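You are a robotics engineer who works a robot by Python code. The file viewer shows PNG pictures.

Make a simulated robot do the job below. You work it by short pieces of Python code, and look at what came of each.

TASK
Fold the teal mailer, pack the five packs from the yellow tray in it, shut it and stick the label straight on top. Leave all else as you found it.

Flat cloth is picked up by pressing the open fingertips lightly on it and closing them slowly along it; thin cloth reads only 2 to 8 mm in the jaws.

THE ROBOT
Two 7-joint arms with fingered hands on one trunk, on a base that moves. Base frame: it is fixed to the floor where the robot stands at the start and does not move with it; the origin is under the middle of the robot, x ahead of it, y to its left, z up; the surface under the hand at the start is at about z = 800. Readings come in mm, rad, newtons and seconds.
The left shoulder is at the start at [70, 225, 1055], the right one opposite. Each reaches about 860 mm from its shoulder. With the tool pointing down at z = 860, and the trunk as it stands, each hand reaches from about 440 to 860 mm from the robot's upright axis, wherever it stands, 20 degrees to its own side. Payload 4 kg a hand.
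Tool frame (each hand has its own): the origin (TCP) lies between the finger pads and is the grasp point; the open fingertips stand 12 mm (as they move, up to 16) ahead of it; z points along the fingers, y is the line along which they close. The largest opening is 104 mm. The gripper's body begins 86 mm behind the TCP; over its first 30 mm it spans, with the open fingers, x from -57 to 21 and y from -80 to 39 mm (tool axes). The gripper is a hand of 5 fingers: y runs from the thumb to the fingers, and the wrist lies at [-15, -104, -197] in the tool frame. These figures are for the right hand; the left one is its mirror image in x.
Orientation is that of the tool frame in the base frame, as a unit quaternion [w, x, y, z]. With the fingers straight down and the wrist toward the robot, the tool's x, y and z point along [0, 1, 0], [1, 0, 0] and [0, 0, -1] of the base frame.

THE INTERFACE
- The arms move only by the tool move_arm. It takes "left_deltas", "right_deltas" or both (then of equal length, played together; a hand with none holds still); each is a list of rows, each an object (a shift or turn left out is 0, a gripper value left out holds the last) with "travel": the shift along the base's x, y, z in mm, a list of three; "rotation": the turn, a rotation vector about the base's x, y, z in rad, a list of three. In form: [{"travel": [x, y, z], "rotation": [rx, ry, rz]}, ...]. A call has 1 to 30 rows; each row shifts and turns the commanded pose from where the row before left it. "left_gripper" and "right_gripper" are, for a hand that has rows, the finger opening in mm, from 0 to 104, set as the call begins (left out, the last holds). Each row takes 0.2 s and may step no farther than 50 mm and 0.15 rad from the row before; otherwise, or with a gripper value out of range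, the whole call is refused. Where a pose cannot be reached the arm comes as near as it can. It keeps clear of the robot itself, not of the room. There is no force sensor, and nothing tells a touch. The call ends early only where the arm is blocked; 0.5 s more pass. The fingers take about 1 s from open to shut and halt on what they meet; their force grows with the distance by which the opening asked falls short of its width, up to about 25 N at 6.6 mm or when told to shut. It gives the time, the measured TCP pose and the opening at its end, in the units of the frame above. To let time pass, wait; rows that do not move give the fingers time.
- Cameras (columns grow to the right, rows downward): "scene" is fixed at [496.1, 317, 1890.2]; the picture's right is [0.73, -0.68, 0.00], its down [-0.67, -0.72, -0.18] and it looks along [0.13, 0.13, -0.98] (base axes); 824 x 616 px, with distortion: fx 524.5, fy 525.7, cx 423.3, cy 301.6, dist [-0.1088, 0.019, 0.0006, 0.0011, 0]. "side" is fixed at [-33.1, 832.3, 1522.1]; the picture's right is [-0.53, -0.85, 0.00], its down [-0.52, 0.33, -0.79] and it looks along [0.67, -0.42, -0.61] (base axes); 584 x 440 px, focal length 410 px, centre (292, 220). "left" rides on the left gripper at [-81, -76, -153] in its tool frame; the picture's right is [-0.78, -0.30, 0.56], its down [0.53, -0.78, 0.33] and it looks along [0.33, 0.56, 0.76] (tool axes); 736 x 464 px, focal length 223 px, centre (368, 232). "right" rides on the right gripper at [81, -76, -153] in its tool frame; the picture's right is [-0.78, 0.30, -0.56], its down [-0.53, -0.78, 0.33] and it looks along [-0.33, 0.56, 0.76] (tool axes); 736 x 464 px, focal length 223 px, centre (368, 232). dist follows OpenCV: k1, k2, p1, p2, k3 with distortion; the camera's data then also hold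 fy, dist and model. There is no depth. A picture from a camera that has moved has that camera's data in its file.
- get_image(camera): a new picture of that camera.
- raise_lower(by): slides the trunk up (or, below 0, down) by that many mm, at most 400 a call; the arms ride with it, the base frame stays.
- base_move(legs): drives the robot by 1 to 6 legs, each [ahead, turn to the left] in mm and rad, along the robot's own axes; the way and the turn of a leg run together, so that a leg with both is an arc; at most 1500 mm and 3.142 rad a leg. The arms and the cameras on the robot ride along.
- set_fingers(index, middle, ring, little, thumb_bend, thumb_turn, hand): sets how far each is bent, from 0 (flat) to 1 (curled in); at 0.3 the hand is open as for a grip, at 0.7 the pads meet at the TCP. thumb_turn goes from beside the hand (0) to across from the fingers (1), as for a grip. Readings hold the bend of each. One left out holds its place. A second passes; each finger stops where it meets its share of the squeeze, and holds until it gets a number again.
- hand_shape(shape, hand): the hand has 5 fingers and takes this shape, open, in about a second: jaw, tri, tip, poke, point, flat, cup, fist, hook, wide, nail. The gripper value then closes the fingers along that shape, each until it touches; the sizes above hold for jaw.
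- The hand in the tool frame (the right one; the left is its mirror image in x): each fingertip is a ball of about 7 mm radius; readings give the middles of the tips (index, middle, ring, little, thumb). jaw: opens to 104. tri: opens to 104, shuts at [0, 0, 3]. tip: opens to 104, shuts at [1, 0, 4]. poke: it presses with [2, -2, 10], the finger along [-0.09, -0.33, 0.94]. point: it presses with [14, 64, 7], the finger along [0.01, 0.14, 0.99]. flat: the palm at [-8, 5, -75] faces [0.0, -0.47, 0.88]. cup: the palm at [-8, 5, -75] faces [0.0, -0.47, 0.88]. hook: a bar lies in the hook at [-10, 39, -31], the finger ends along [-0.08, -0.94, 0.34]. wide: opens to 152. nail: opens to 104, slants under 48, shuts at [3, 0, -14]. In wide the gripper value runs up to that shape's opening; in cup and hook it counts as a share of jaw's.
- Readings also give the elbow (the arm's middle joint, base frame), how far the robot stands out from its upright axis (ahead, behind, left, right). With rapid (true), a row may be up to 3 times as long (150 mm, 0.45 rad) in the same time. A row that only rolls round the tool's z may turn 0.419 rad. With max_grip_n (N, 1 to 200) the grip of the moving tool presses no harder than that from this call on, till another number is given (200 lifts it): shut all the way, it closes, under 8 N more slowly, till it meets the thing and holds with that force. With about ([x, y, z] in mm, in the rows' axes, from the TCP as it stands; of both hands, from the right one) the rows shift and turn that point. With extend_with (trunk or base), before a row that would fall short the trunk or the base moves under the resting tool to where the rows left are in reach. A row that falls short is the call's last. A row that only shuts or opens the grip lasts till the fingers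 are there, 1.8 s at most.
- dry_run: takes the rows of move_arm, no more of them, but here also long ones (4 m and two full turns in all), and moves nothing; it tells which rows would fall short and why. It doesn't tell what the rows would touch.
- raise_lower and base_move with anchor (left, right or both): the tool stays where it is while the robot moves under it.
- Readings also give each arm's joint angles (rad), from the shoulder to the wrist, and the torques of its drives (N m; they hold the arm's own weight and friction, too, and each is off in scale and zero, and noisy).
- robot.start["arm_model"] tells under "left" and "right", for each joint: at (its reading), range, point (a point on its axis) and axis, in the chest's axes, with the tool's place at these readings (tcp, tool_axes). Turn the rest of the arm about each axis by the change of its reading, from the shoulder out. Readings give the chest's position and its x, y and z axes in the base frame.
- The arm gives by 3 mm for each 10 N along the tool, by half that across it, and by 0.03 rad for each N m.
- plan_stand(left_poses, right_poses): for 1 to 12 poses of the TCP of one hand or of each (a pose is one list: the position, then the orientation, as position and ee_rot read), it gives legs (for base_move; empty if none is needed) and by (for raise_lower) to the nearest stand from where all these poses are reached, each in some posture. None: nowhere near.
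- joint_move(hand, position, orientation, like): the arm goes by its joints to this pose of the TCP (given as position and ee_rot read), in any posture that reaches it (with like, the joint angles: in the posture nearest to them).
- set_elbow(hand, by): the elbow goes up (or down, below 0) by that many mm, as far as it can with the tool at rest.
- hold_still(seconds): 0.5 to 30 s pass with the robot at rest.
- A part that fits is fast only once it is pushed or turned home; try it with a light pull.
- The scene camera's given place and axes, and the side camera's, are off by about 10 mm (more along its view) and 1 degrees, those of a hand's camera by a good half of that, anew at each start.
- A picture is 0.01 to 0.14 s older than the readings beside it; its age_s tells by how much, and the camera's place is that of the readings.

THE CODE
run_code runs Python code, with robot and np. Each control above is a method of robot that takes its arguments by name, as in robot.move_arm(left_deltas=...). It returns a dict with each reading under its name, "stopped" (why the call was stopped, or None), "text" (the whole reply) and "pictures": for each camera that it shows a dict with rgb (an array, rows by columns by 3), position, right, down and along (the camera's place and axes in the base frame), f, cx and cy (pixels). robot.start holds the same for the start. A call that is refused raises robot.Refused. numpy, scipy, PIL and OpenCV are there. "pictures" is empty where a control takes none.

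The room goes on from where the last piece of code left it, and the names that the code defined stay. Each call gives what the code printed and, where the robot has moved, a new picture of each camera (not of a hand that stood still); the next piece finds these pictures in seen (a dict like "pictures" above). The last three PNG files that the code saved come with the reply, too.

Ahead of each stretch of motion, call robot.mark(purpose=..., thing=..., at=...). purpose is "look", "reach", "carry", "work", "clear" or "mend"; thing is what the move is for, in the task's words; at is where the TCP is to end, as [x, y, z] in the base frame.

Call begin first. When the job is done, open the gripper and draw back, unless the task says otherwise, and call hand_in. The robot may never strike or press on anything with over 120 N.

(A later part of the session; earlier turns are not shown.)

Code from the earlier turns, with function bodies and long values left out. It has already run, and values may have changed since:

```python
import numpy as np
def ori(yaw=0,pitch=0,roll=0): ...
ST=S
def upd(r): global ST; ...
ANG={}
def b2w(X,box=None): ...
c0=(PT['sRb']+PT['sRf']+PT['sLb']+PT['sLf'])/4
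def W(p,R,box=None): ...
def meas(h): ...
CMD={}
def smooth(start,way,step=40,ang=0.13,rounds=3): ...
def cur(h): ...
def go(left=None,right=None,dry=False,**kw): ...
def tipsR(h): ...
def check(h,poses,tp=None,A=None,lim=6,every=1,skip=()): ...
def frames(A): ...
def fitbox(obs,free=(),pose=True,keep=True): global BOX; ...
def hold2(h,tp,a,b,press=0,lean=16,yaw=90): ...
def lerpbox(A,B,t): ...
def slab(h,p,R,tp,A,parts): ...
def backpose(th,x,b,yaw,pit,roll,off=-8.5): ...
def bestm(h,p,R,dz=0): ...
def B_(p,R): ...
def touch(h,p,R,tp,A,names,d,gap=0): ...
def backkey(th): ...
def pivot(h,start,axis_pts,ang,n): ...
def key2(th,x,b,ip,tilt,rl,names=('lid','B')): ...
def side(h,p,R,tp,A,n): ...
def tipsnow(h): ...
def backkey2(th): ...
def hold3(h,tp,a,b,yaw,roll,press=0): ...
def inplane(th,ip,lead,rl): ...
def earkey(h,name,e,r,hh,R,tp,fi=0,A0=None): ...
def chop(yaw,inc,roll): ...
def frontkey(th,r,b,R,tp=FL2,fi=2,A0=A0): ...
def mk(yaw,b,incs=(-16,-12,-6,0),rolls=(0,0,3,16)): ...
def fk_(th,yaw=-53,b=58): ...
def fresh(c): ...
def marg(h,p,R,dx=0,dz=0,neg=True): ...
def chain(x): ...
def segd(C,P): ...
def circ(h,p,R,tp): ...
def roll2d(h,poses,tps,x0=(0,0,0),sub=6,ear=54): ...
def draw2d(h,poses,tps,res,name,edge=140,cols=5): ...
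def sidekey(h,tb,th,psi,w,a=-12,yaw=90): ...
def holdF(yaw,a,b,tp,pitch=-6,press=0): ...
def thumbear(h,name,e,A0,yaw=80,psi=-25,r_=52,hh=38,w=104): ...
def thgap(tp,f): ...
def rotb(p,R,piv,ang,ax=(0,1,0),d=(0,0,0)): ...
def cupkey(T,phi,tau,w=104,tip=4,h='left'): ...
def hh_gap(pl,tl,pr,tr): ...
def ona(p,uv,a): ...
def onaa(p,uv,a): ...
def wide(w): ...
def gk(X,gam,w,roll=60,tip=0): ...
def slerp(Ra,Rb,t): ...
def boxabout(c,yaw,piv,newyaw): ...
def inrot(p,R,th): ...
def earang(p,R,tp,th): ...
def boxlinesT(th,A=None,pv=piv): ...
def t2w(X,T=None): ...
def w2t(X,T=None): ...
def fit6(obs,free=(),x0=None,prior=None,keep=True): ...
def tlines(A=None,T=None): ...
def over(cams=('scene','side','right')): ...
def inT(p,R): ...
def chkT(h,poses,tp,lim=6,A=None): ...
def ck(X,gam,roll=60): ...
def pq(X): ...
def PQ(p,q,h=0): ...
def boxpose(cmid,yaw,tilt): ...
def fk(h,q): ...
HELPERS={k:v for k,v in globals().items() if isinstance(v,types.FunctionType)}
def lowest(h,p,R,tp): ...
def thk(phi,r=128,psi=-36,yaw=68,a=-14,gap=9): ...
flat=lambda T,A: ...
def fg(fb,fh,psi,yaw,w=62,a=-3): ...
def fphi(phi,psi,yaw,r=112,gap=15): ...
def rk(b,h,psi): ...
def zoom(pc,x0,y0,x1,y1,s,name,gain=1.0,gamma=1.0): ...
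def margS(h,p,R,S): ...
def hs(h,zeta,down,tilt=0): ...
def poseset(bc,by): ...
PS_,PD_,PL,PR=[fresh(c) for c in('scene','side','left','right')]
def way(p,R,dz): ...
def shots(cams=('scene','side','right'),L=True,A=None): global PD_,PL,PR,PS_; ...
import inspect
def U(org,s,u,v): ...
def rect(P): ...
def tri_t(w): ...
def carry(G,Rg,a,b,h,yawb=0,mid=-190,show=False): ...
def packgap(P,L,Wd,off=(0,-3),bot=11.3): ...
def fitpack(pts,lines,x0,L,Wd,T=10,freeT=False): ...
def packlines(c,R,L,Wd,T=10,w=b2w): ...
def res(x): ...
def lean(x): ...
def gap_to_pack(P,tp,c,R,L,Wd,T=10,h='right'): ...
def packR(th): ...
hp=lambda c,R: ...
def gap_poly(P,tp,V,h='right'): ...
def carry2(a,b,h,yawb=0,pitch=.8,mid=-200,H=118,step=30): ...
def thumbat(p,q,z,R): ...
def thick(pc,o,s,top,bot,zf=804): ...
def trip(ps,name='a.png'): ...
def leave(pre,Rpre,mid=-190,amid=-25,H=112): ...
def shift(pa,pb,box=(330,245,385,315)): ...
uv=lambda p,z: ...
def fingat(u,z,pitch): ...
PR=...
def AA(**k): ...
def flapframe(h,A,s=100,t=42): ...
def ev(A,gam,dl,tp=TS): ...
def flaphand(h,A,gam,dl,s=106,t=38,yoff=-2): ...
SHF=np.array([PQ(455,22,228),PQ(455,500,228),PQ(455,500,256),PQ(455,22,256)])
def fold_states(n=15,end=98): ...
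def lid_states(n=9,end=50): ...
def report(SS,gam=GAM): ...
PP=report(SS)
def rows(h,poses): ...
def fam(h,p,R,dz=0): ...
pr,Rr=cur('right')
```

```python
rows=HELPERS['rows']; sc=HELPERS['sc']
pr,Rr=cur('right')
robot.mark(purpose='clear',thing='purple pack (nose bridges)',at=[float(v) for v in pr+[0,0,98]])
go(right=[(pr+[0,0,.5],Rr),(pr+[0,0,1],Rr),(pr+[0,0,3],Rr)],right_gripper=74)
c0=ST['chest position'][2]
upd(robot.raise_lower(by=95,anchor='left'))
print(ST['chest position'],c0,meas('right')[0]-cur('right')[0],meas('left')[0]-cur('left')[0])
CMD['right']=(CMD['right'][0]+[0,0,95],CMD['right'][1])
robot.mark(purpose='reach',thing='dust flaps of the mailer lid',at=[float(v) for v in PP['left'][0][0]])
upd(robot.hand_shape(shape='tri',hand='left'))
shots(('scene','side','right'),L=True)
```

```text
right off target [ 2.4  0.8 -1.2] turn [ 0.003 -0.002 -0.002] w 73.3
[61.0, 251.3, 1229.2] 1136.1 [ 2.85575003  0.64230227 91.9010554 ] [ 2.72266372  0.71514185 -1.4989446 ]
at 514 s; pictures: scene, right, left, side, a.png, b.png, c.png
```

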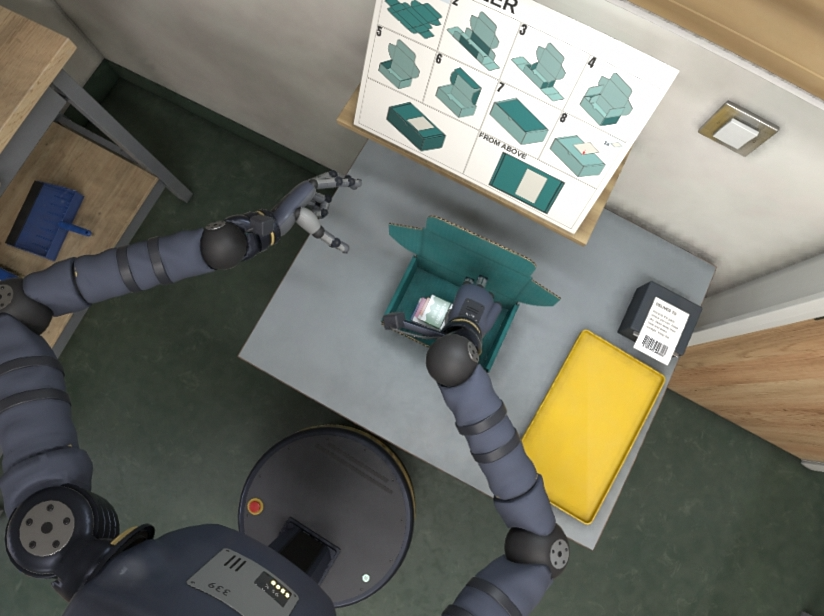

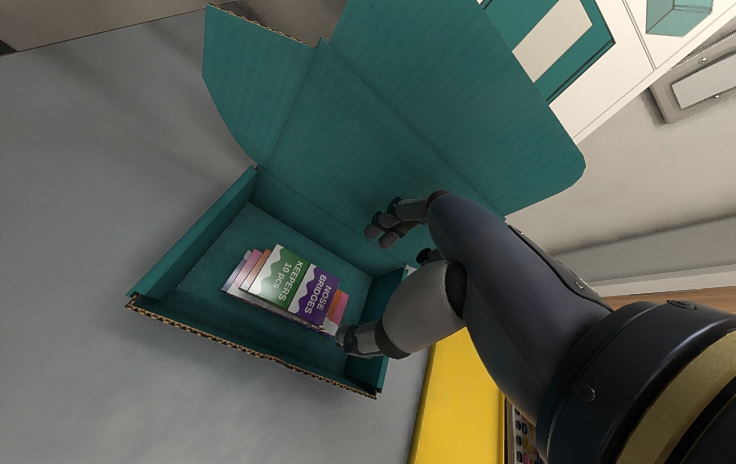

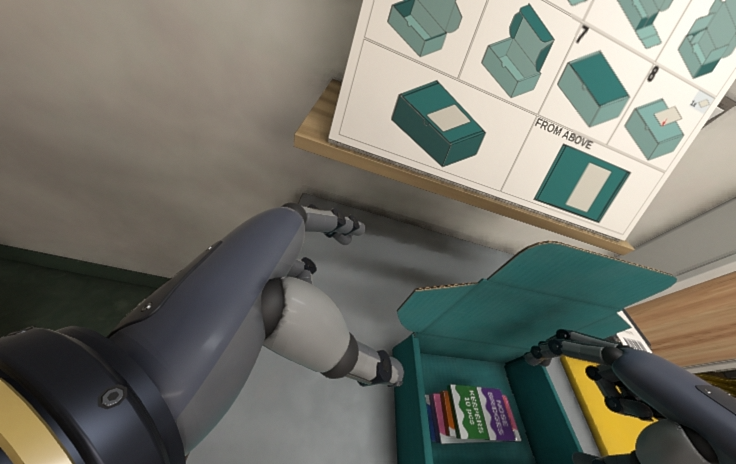

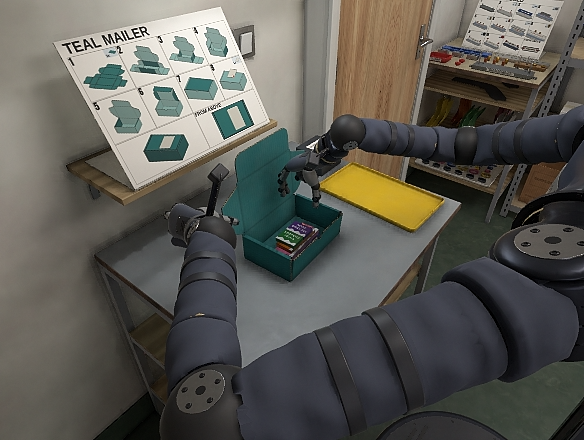

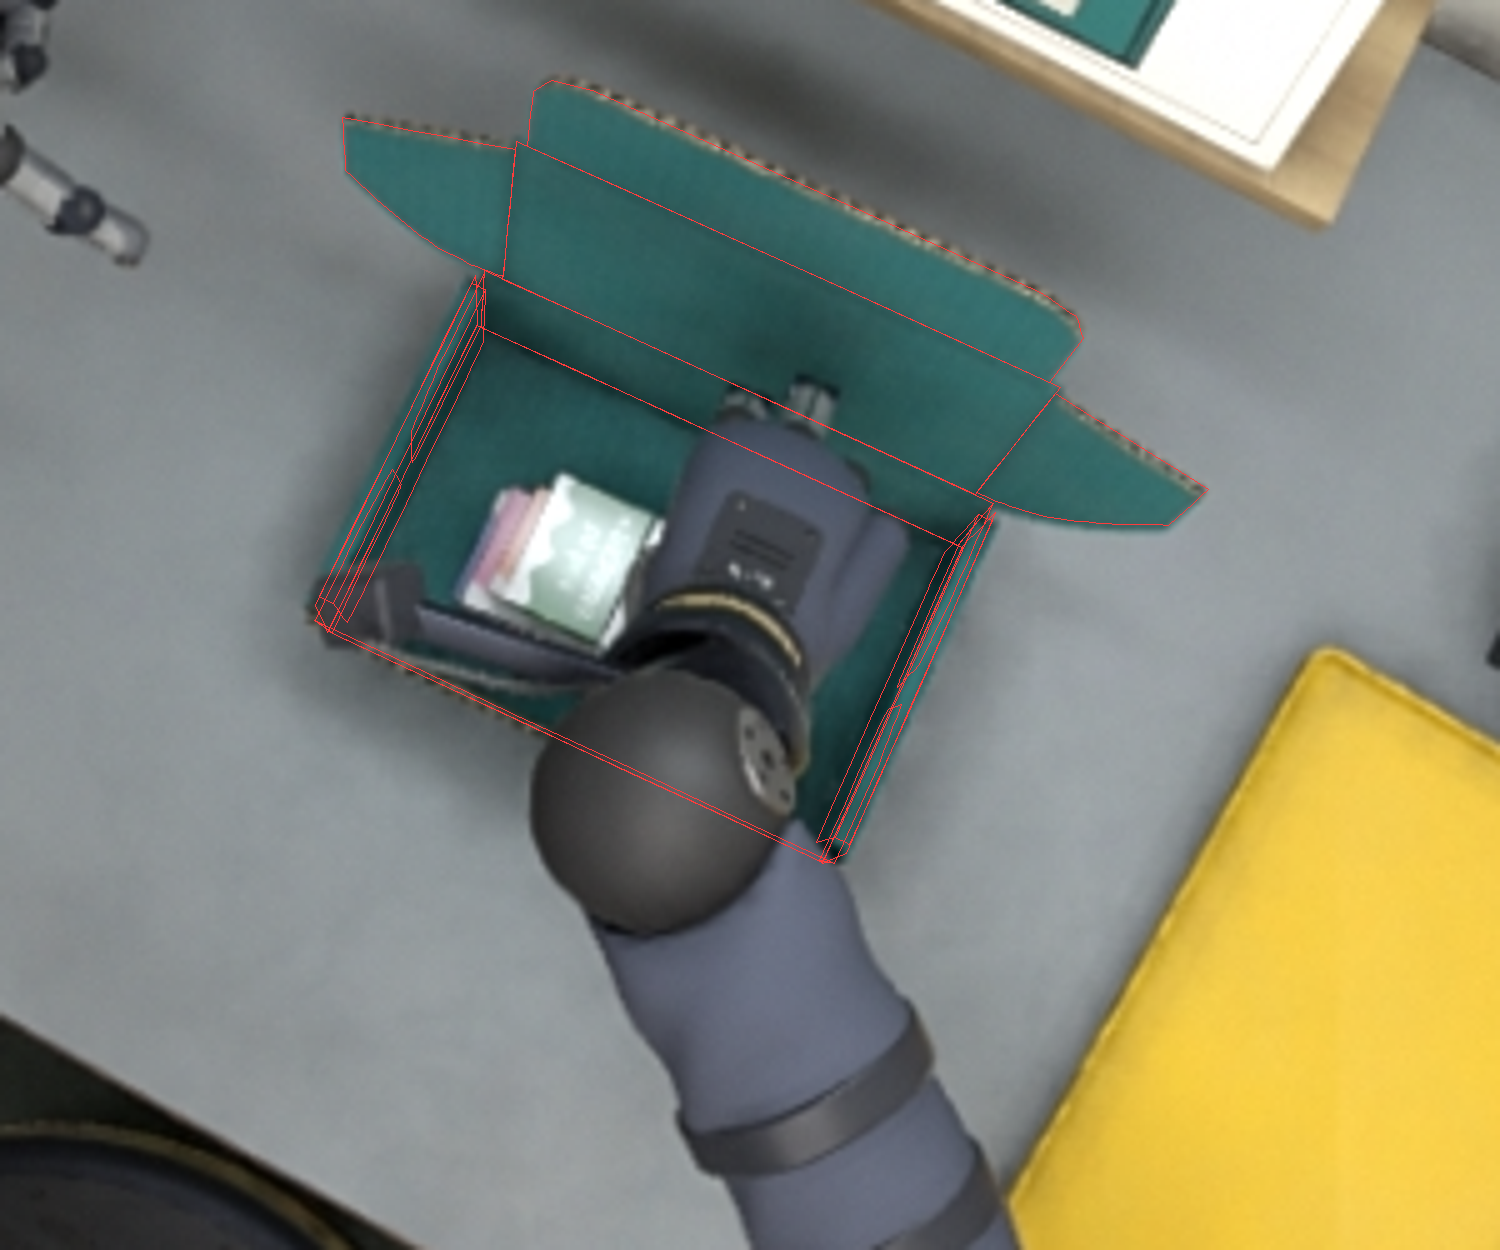

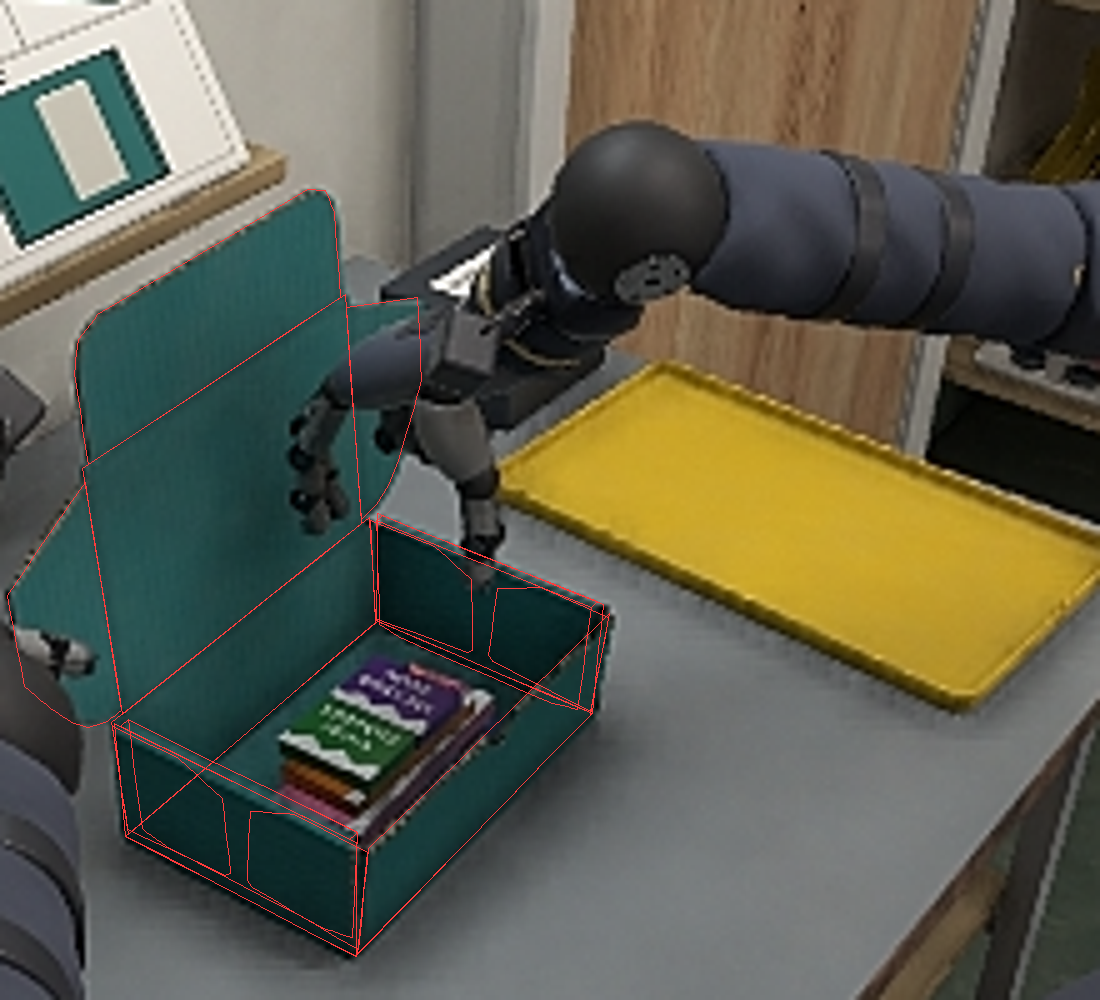

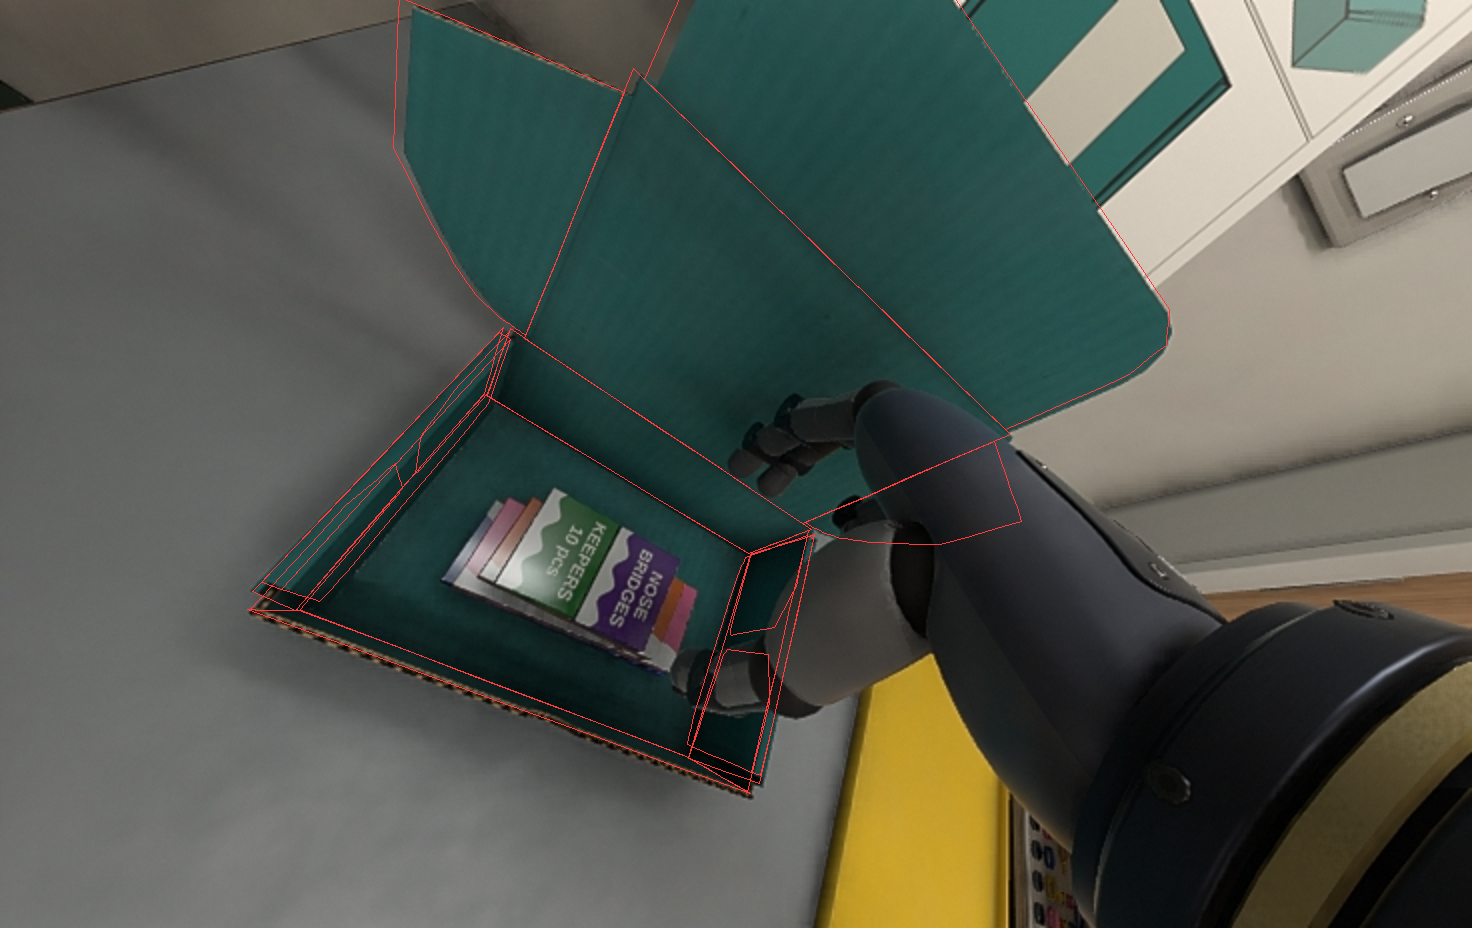

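```python
CMD['right']=(CMD['right'][0]+[1.7,.7,-1.3],CMD['right'][1]); CMD['left']=(CMD['left'][0]+[1.8,.6,-1.2],CMD['left'][1])
GAM=68; DL=30
def fold_states(n=16,end=98):
    return [(AA(dR=ANG['dR']+(end-ANG['dR'])*u,dL=ANG['dL']+(end-ANG['dL'])*u),-4+(DL+4)*u**1.7) for u in np.linspace(0,1,n+1)[1:]]
def lid_states(n=9,end=50):
    return [(AA(dR=98-4*u,dL=98-4*u,B=86.5+3.5*min(1,u*3),lid=ANG['lid']+(end-ANG['lid'])*u),DL) for u in np.linspace(0,1,n+1)[1:]]
SS=[(ANG,-4)]+fold_states()+lid_states(); PP=report(SS,GAM)
pre={h:(PP[h][0][0]-PP[h][0][1][:,2]*42,PP[h][0][1]) for h in PP}
pr,Rr=cur('right'); pl,Rl=cur('left')
WR=smooth((pr,Rr),[(b2w(np.array([-2,-125,250.])),slerp(Rr,pre['right'][1],.7)),(pre['right'][0]+[0,0,26],pre['right'][1]),pre['right']],step=24)
WL=smooth((pl,Rl),[(b2w(np.array([66,195,262.])),slerp(Rl,pre['left'][1],.6)),pre['left']],step=12,ang=.08)
print(len(WR),len(WL)); check('right',WR[3:],tri_t(40),lim=12); check('right',WR[:4],tri_t(74),lim=10); check('left',WL,tri_t(50),lim=12)
print(gap_poly(WR,tri_t(40),SHF),gap_poly(WL,tri_t(104),SHF,'left'))
go(left=WL,right=WR,left_gripper=44,right_gripper=44)
shots(('scene','left','right'),L=True)
```

```text
hh [189, 172, 156, 142, 129, 119, 111, 106, 104, 106, 110, 116, 111, 105, 102, 100, 100, 102, 104, 106, 108, 110, 112, 115, 117, 119]
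right [(14.8, 'f2', 'dR'), (15.2, 'f2', 'dR'), (16.0, 'f2', 'dR'), (17.2, 'f2', 'dR'), (19.0, 'f2', 'dR'), (21.3, 'f0', 'lid'), (21.0, 'f0', 'lid'), (21.0, 'f0', 'lid'), (14.6, 'f3', 'oR')] (6.8, 'f3', 'oR') shelf (28.8, 'f1')
left [(14.8, 'f2', 'dL'), (15.2, 'f2', 'dL'), (16.0, 'f2', 'dL'), (17.2, 'f2', 'dL'), (19.0, 'f2', 'dL'), (21.3, 'f0', 'lid'), (21.0, 'f0', 'lid'), (21.0, 'f0', 'lid'), (14.6, 'f3', 'oL')] (6.8, 'f3', 'oL') shelf (50.0, 'f1')
11 9
(26.4, 'f1') (35.1, 'f1')
left off target [0.4 2.4 0.8] turn [ 0.004  0.002 -0.002] w 43.0
right off target [-2.1 -1.9 -0.4] turn [-0.005 -0.001  0.002] w 43.1
at 519 s; pictures: scene, right, left, side, a.png, b.png, c.png
```

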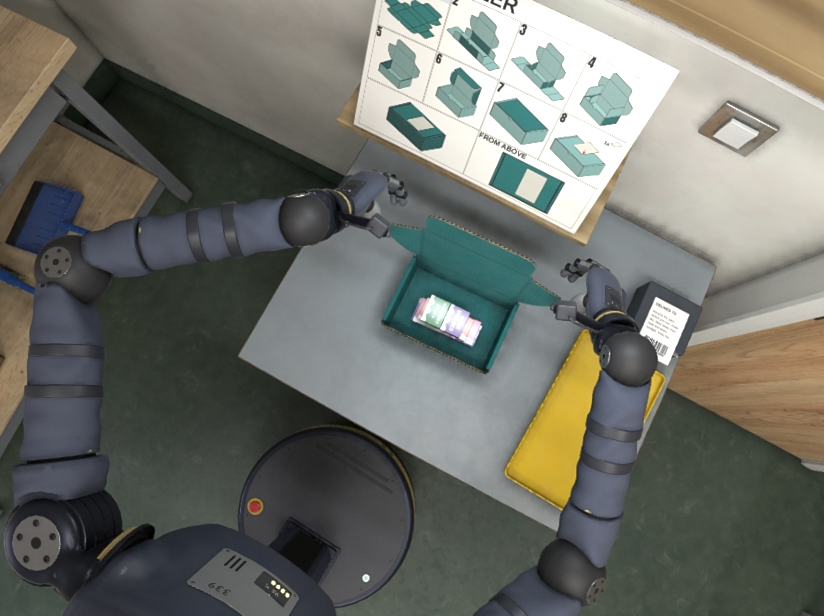

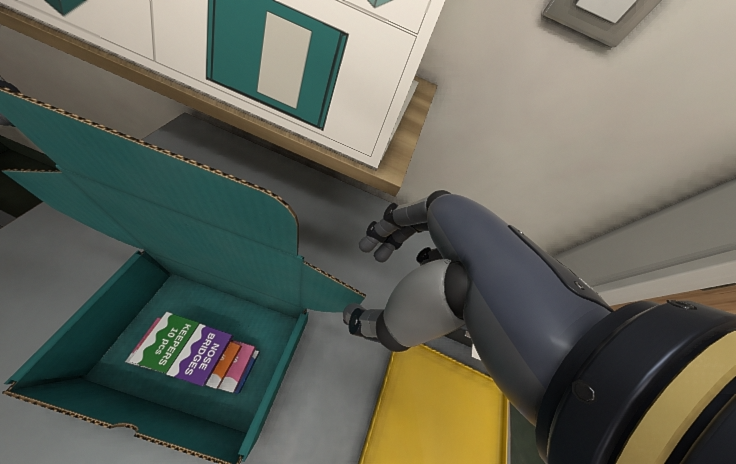

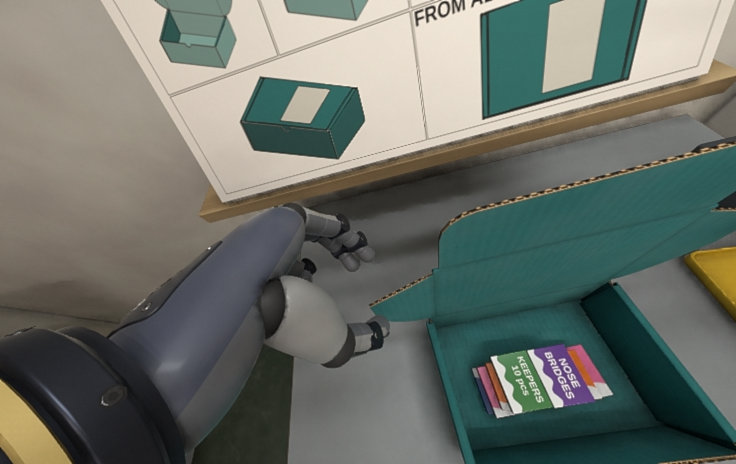

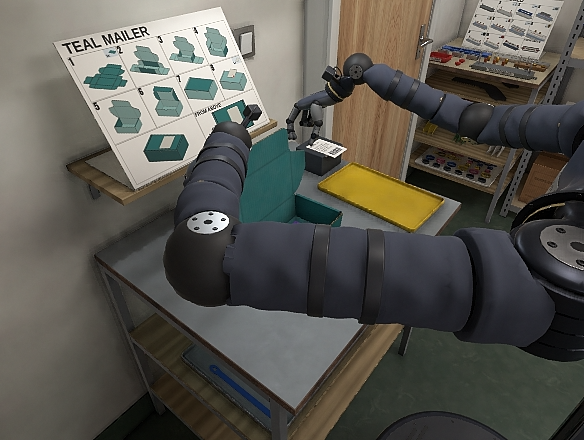

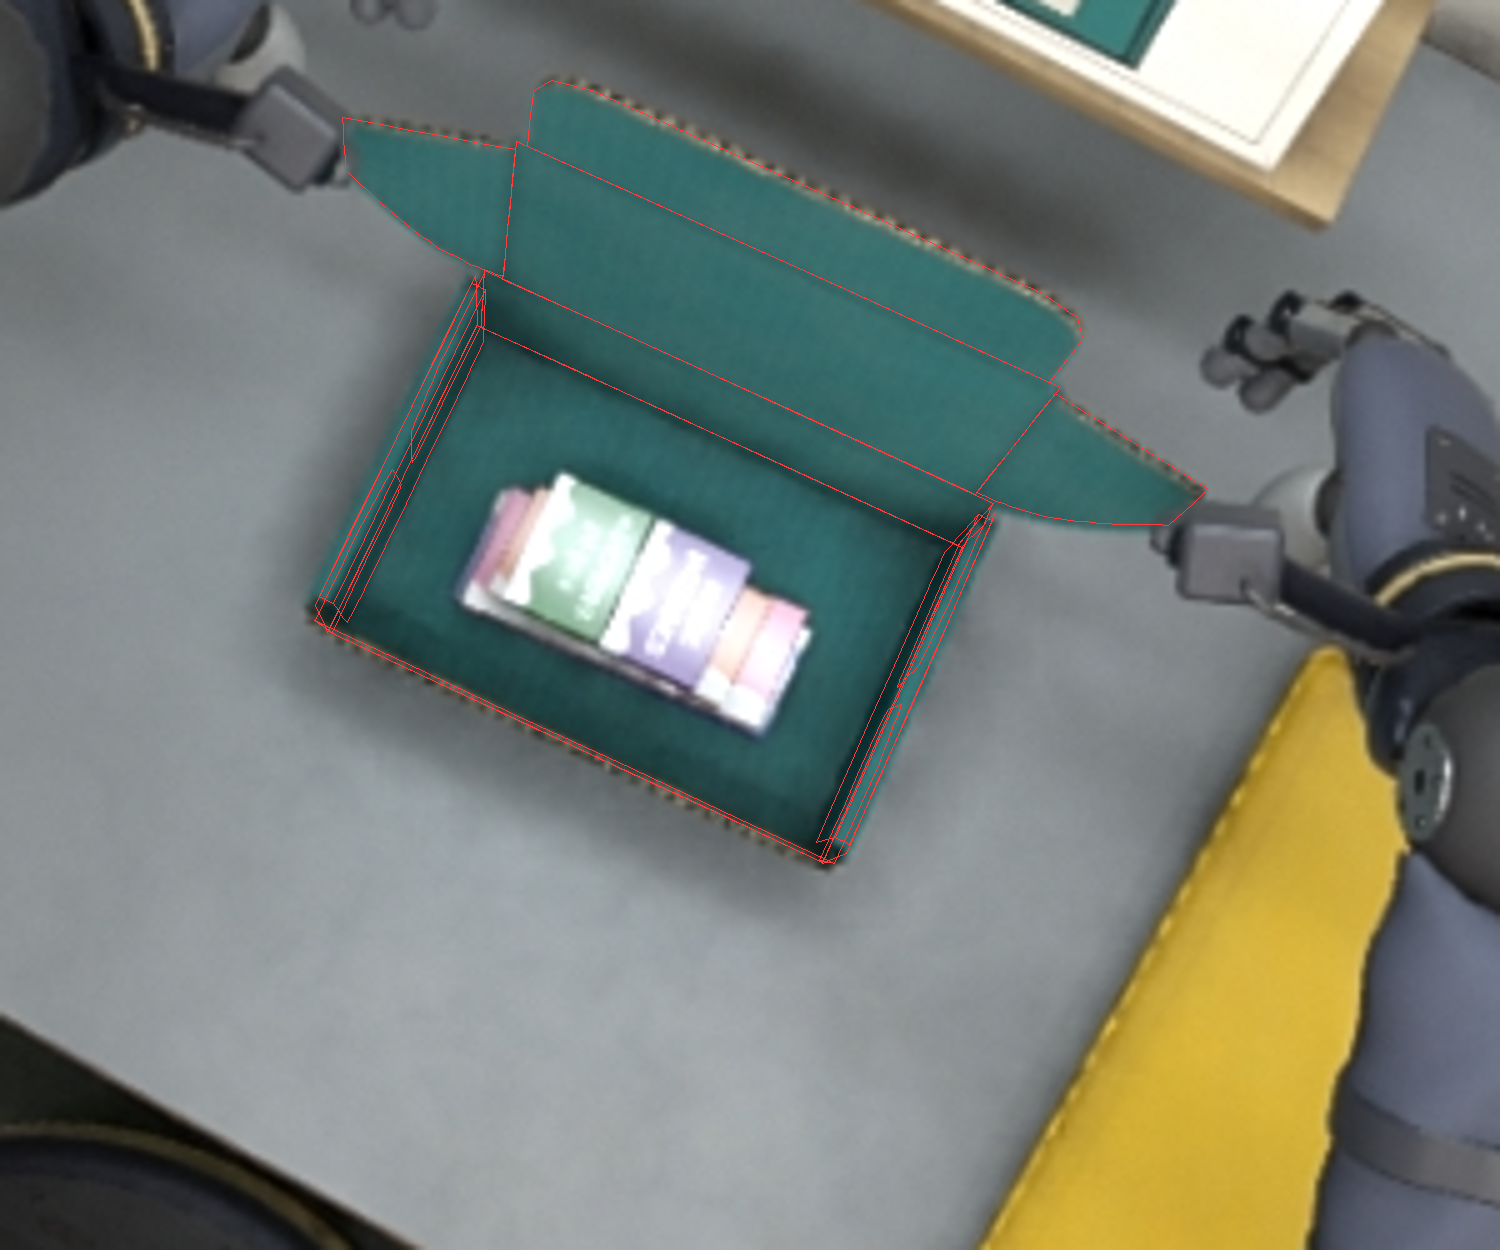

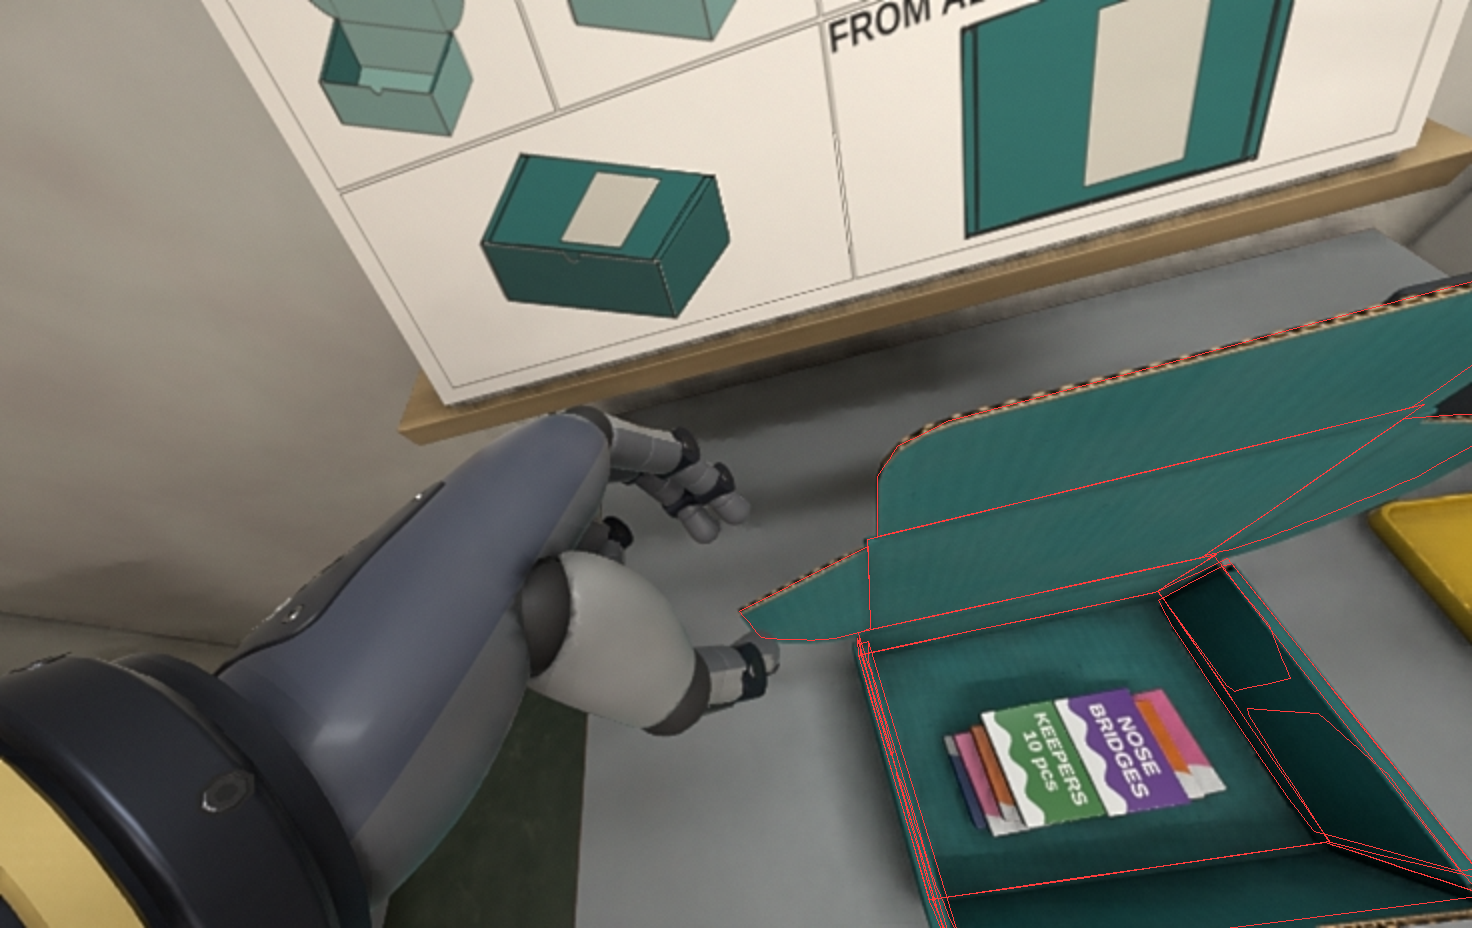

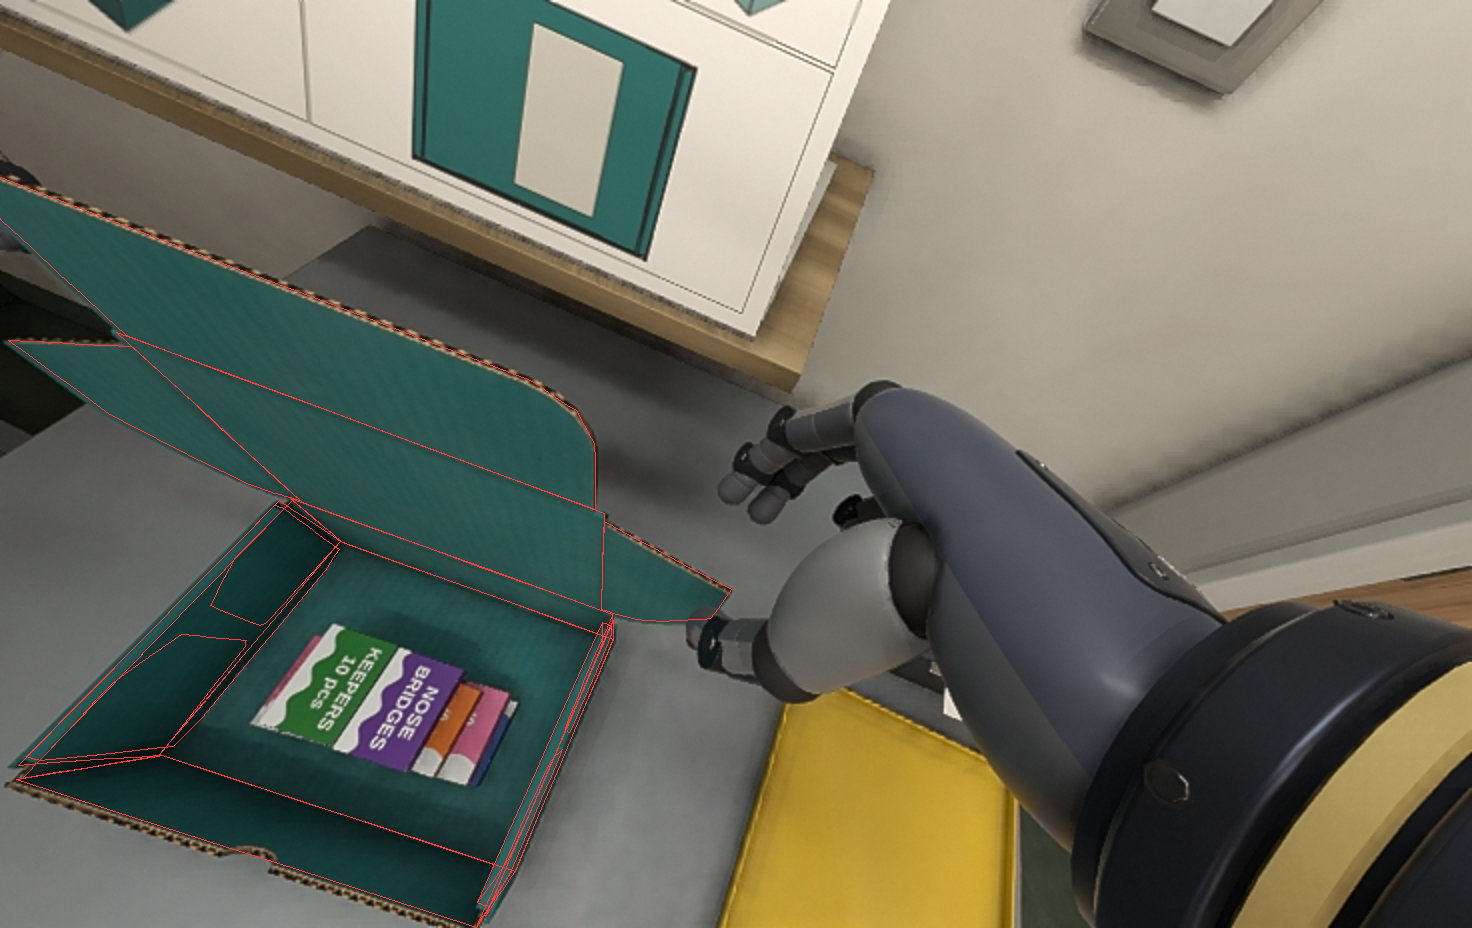

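```python
PRlab,PLlab=PR,PL
def along(h,d): p,R=PP[h][0]; return (p-R[:,2]*d,R)
go(left=[along('left',d) for d in (28,14,4,0)],right=[along('right',d) for d in (28,14,4,0)],left_gripper=30,right_gripper=30)
go(left=[along('left',0)],right=[along('right',0)],left_gripper=0,right_gripper=0,max_grip_n=15)
upd(robot.hold_still(seconds=1.5))
for h in('left','right'): print(h,ST[h+'_gripper_width'],tipsR(h).round(1)[[0,1,4]].tolist())
shots(('scene','left','right'),L=True)
```

```text
left off target [-1.   0.7  0.1] turn [ 0.002  0.003 -0.003] w 29.0
right off target [-0.4  2.6 -0.1] turn [-0.005 -0.001  0.002] w 30.1
left off target [-0.3  0.9  0. ] turn [0.004 0.003 0.   ] w 0.0
right off target [ 1.   1.5 -0.3] turn [-0.005 -0.001  0.002] w 0.1
left 0.0 [[8.7, 5.8, 3.7], [-10.3, 7.0, 3.0], [0.4, -5.5, 3.1]]
right 0.1 [[9.9, 3.2, 4.2], [-7.7, 4.0, 3.1], [0.1, -9.1, 2.0]]
at 524 s; pictures: scene, right, left, side, a.png, b.png, c.png
```

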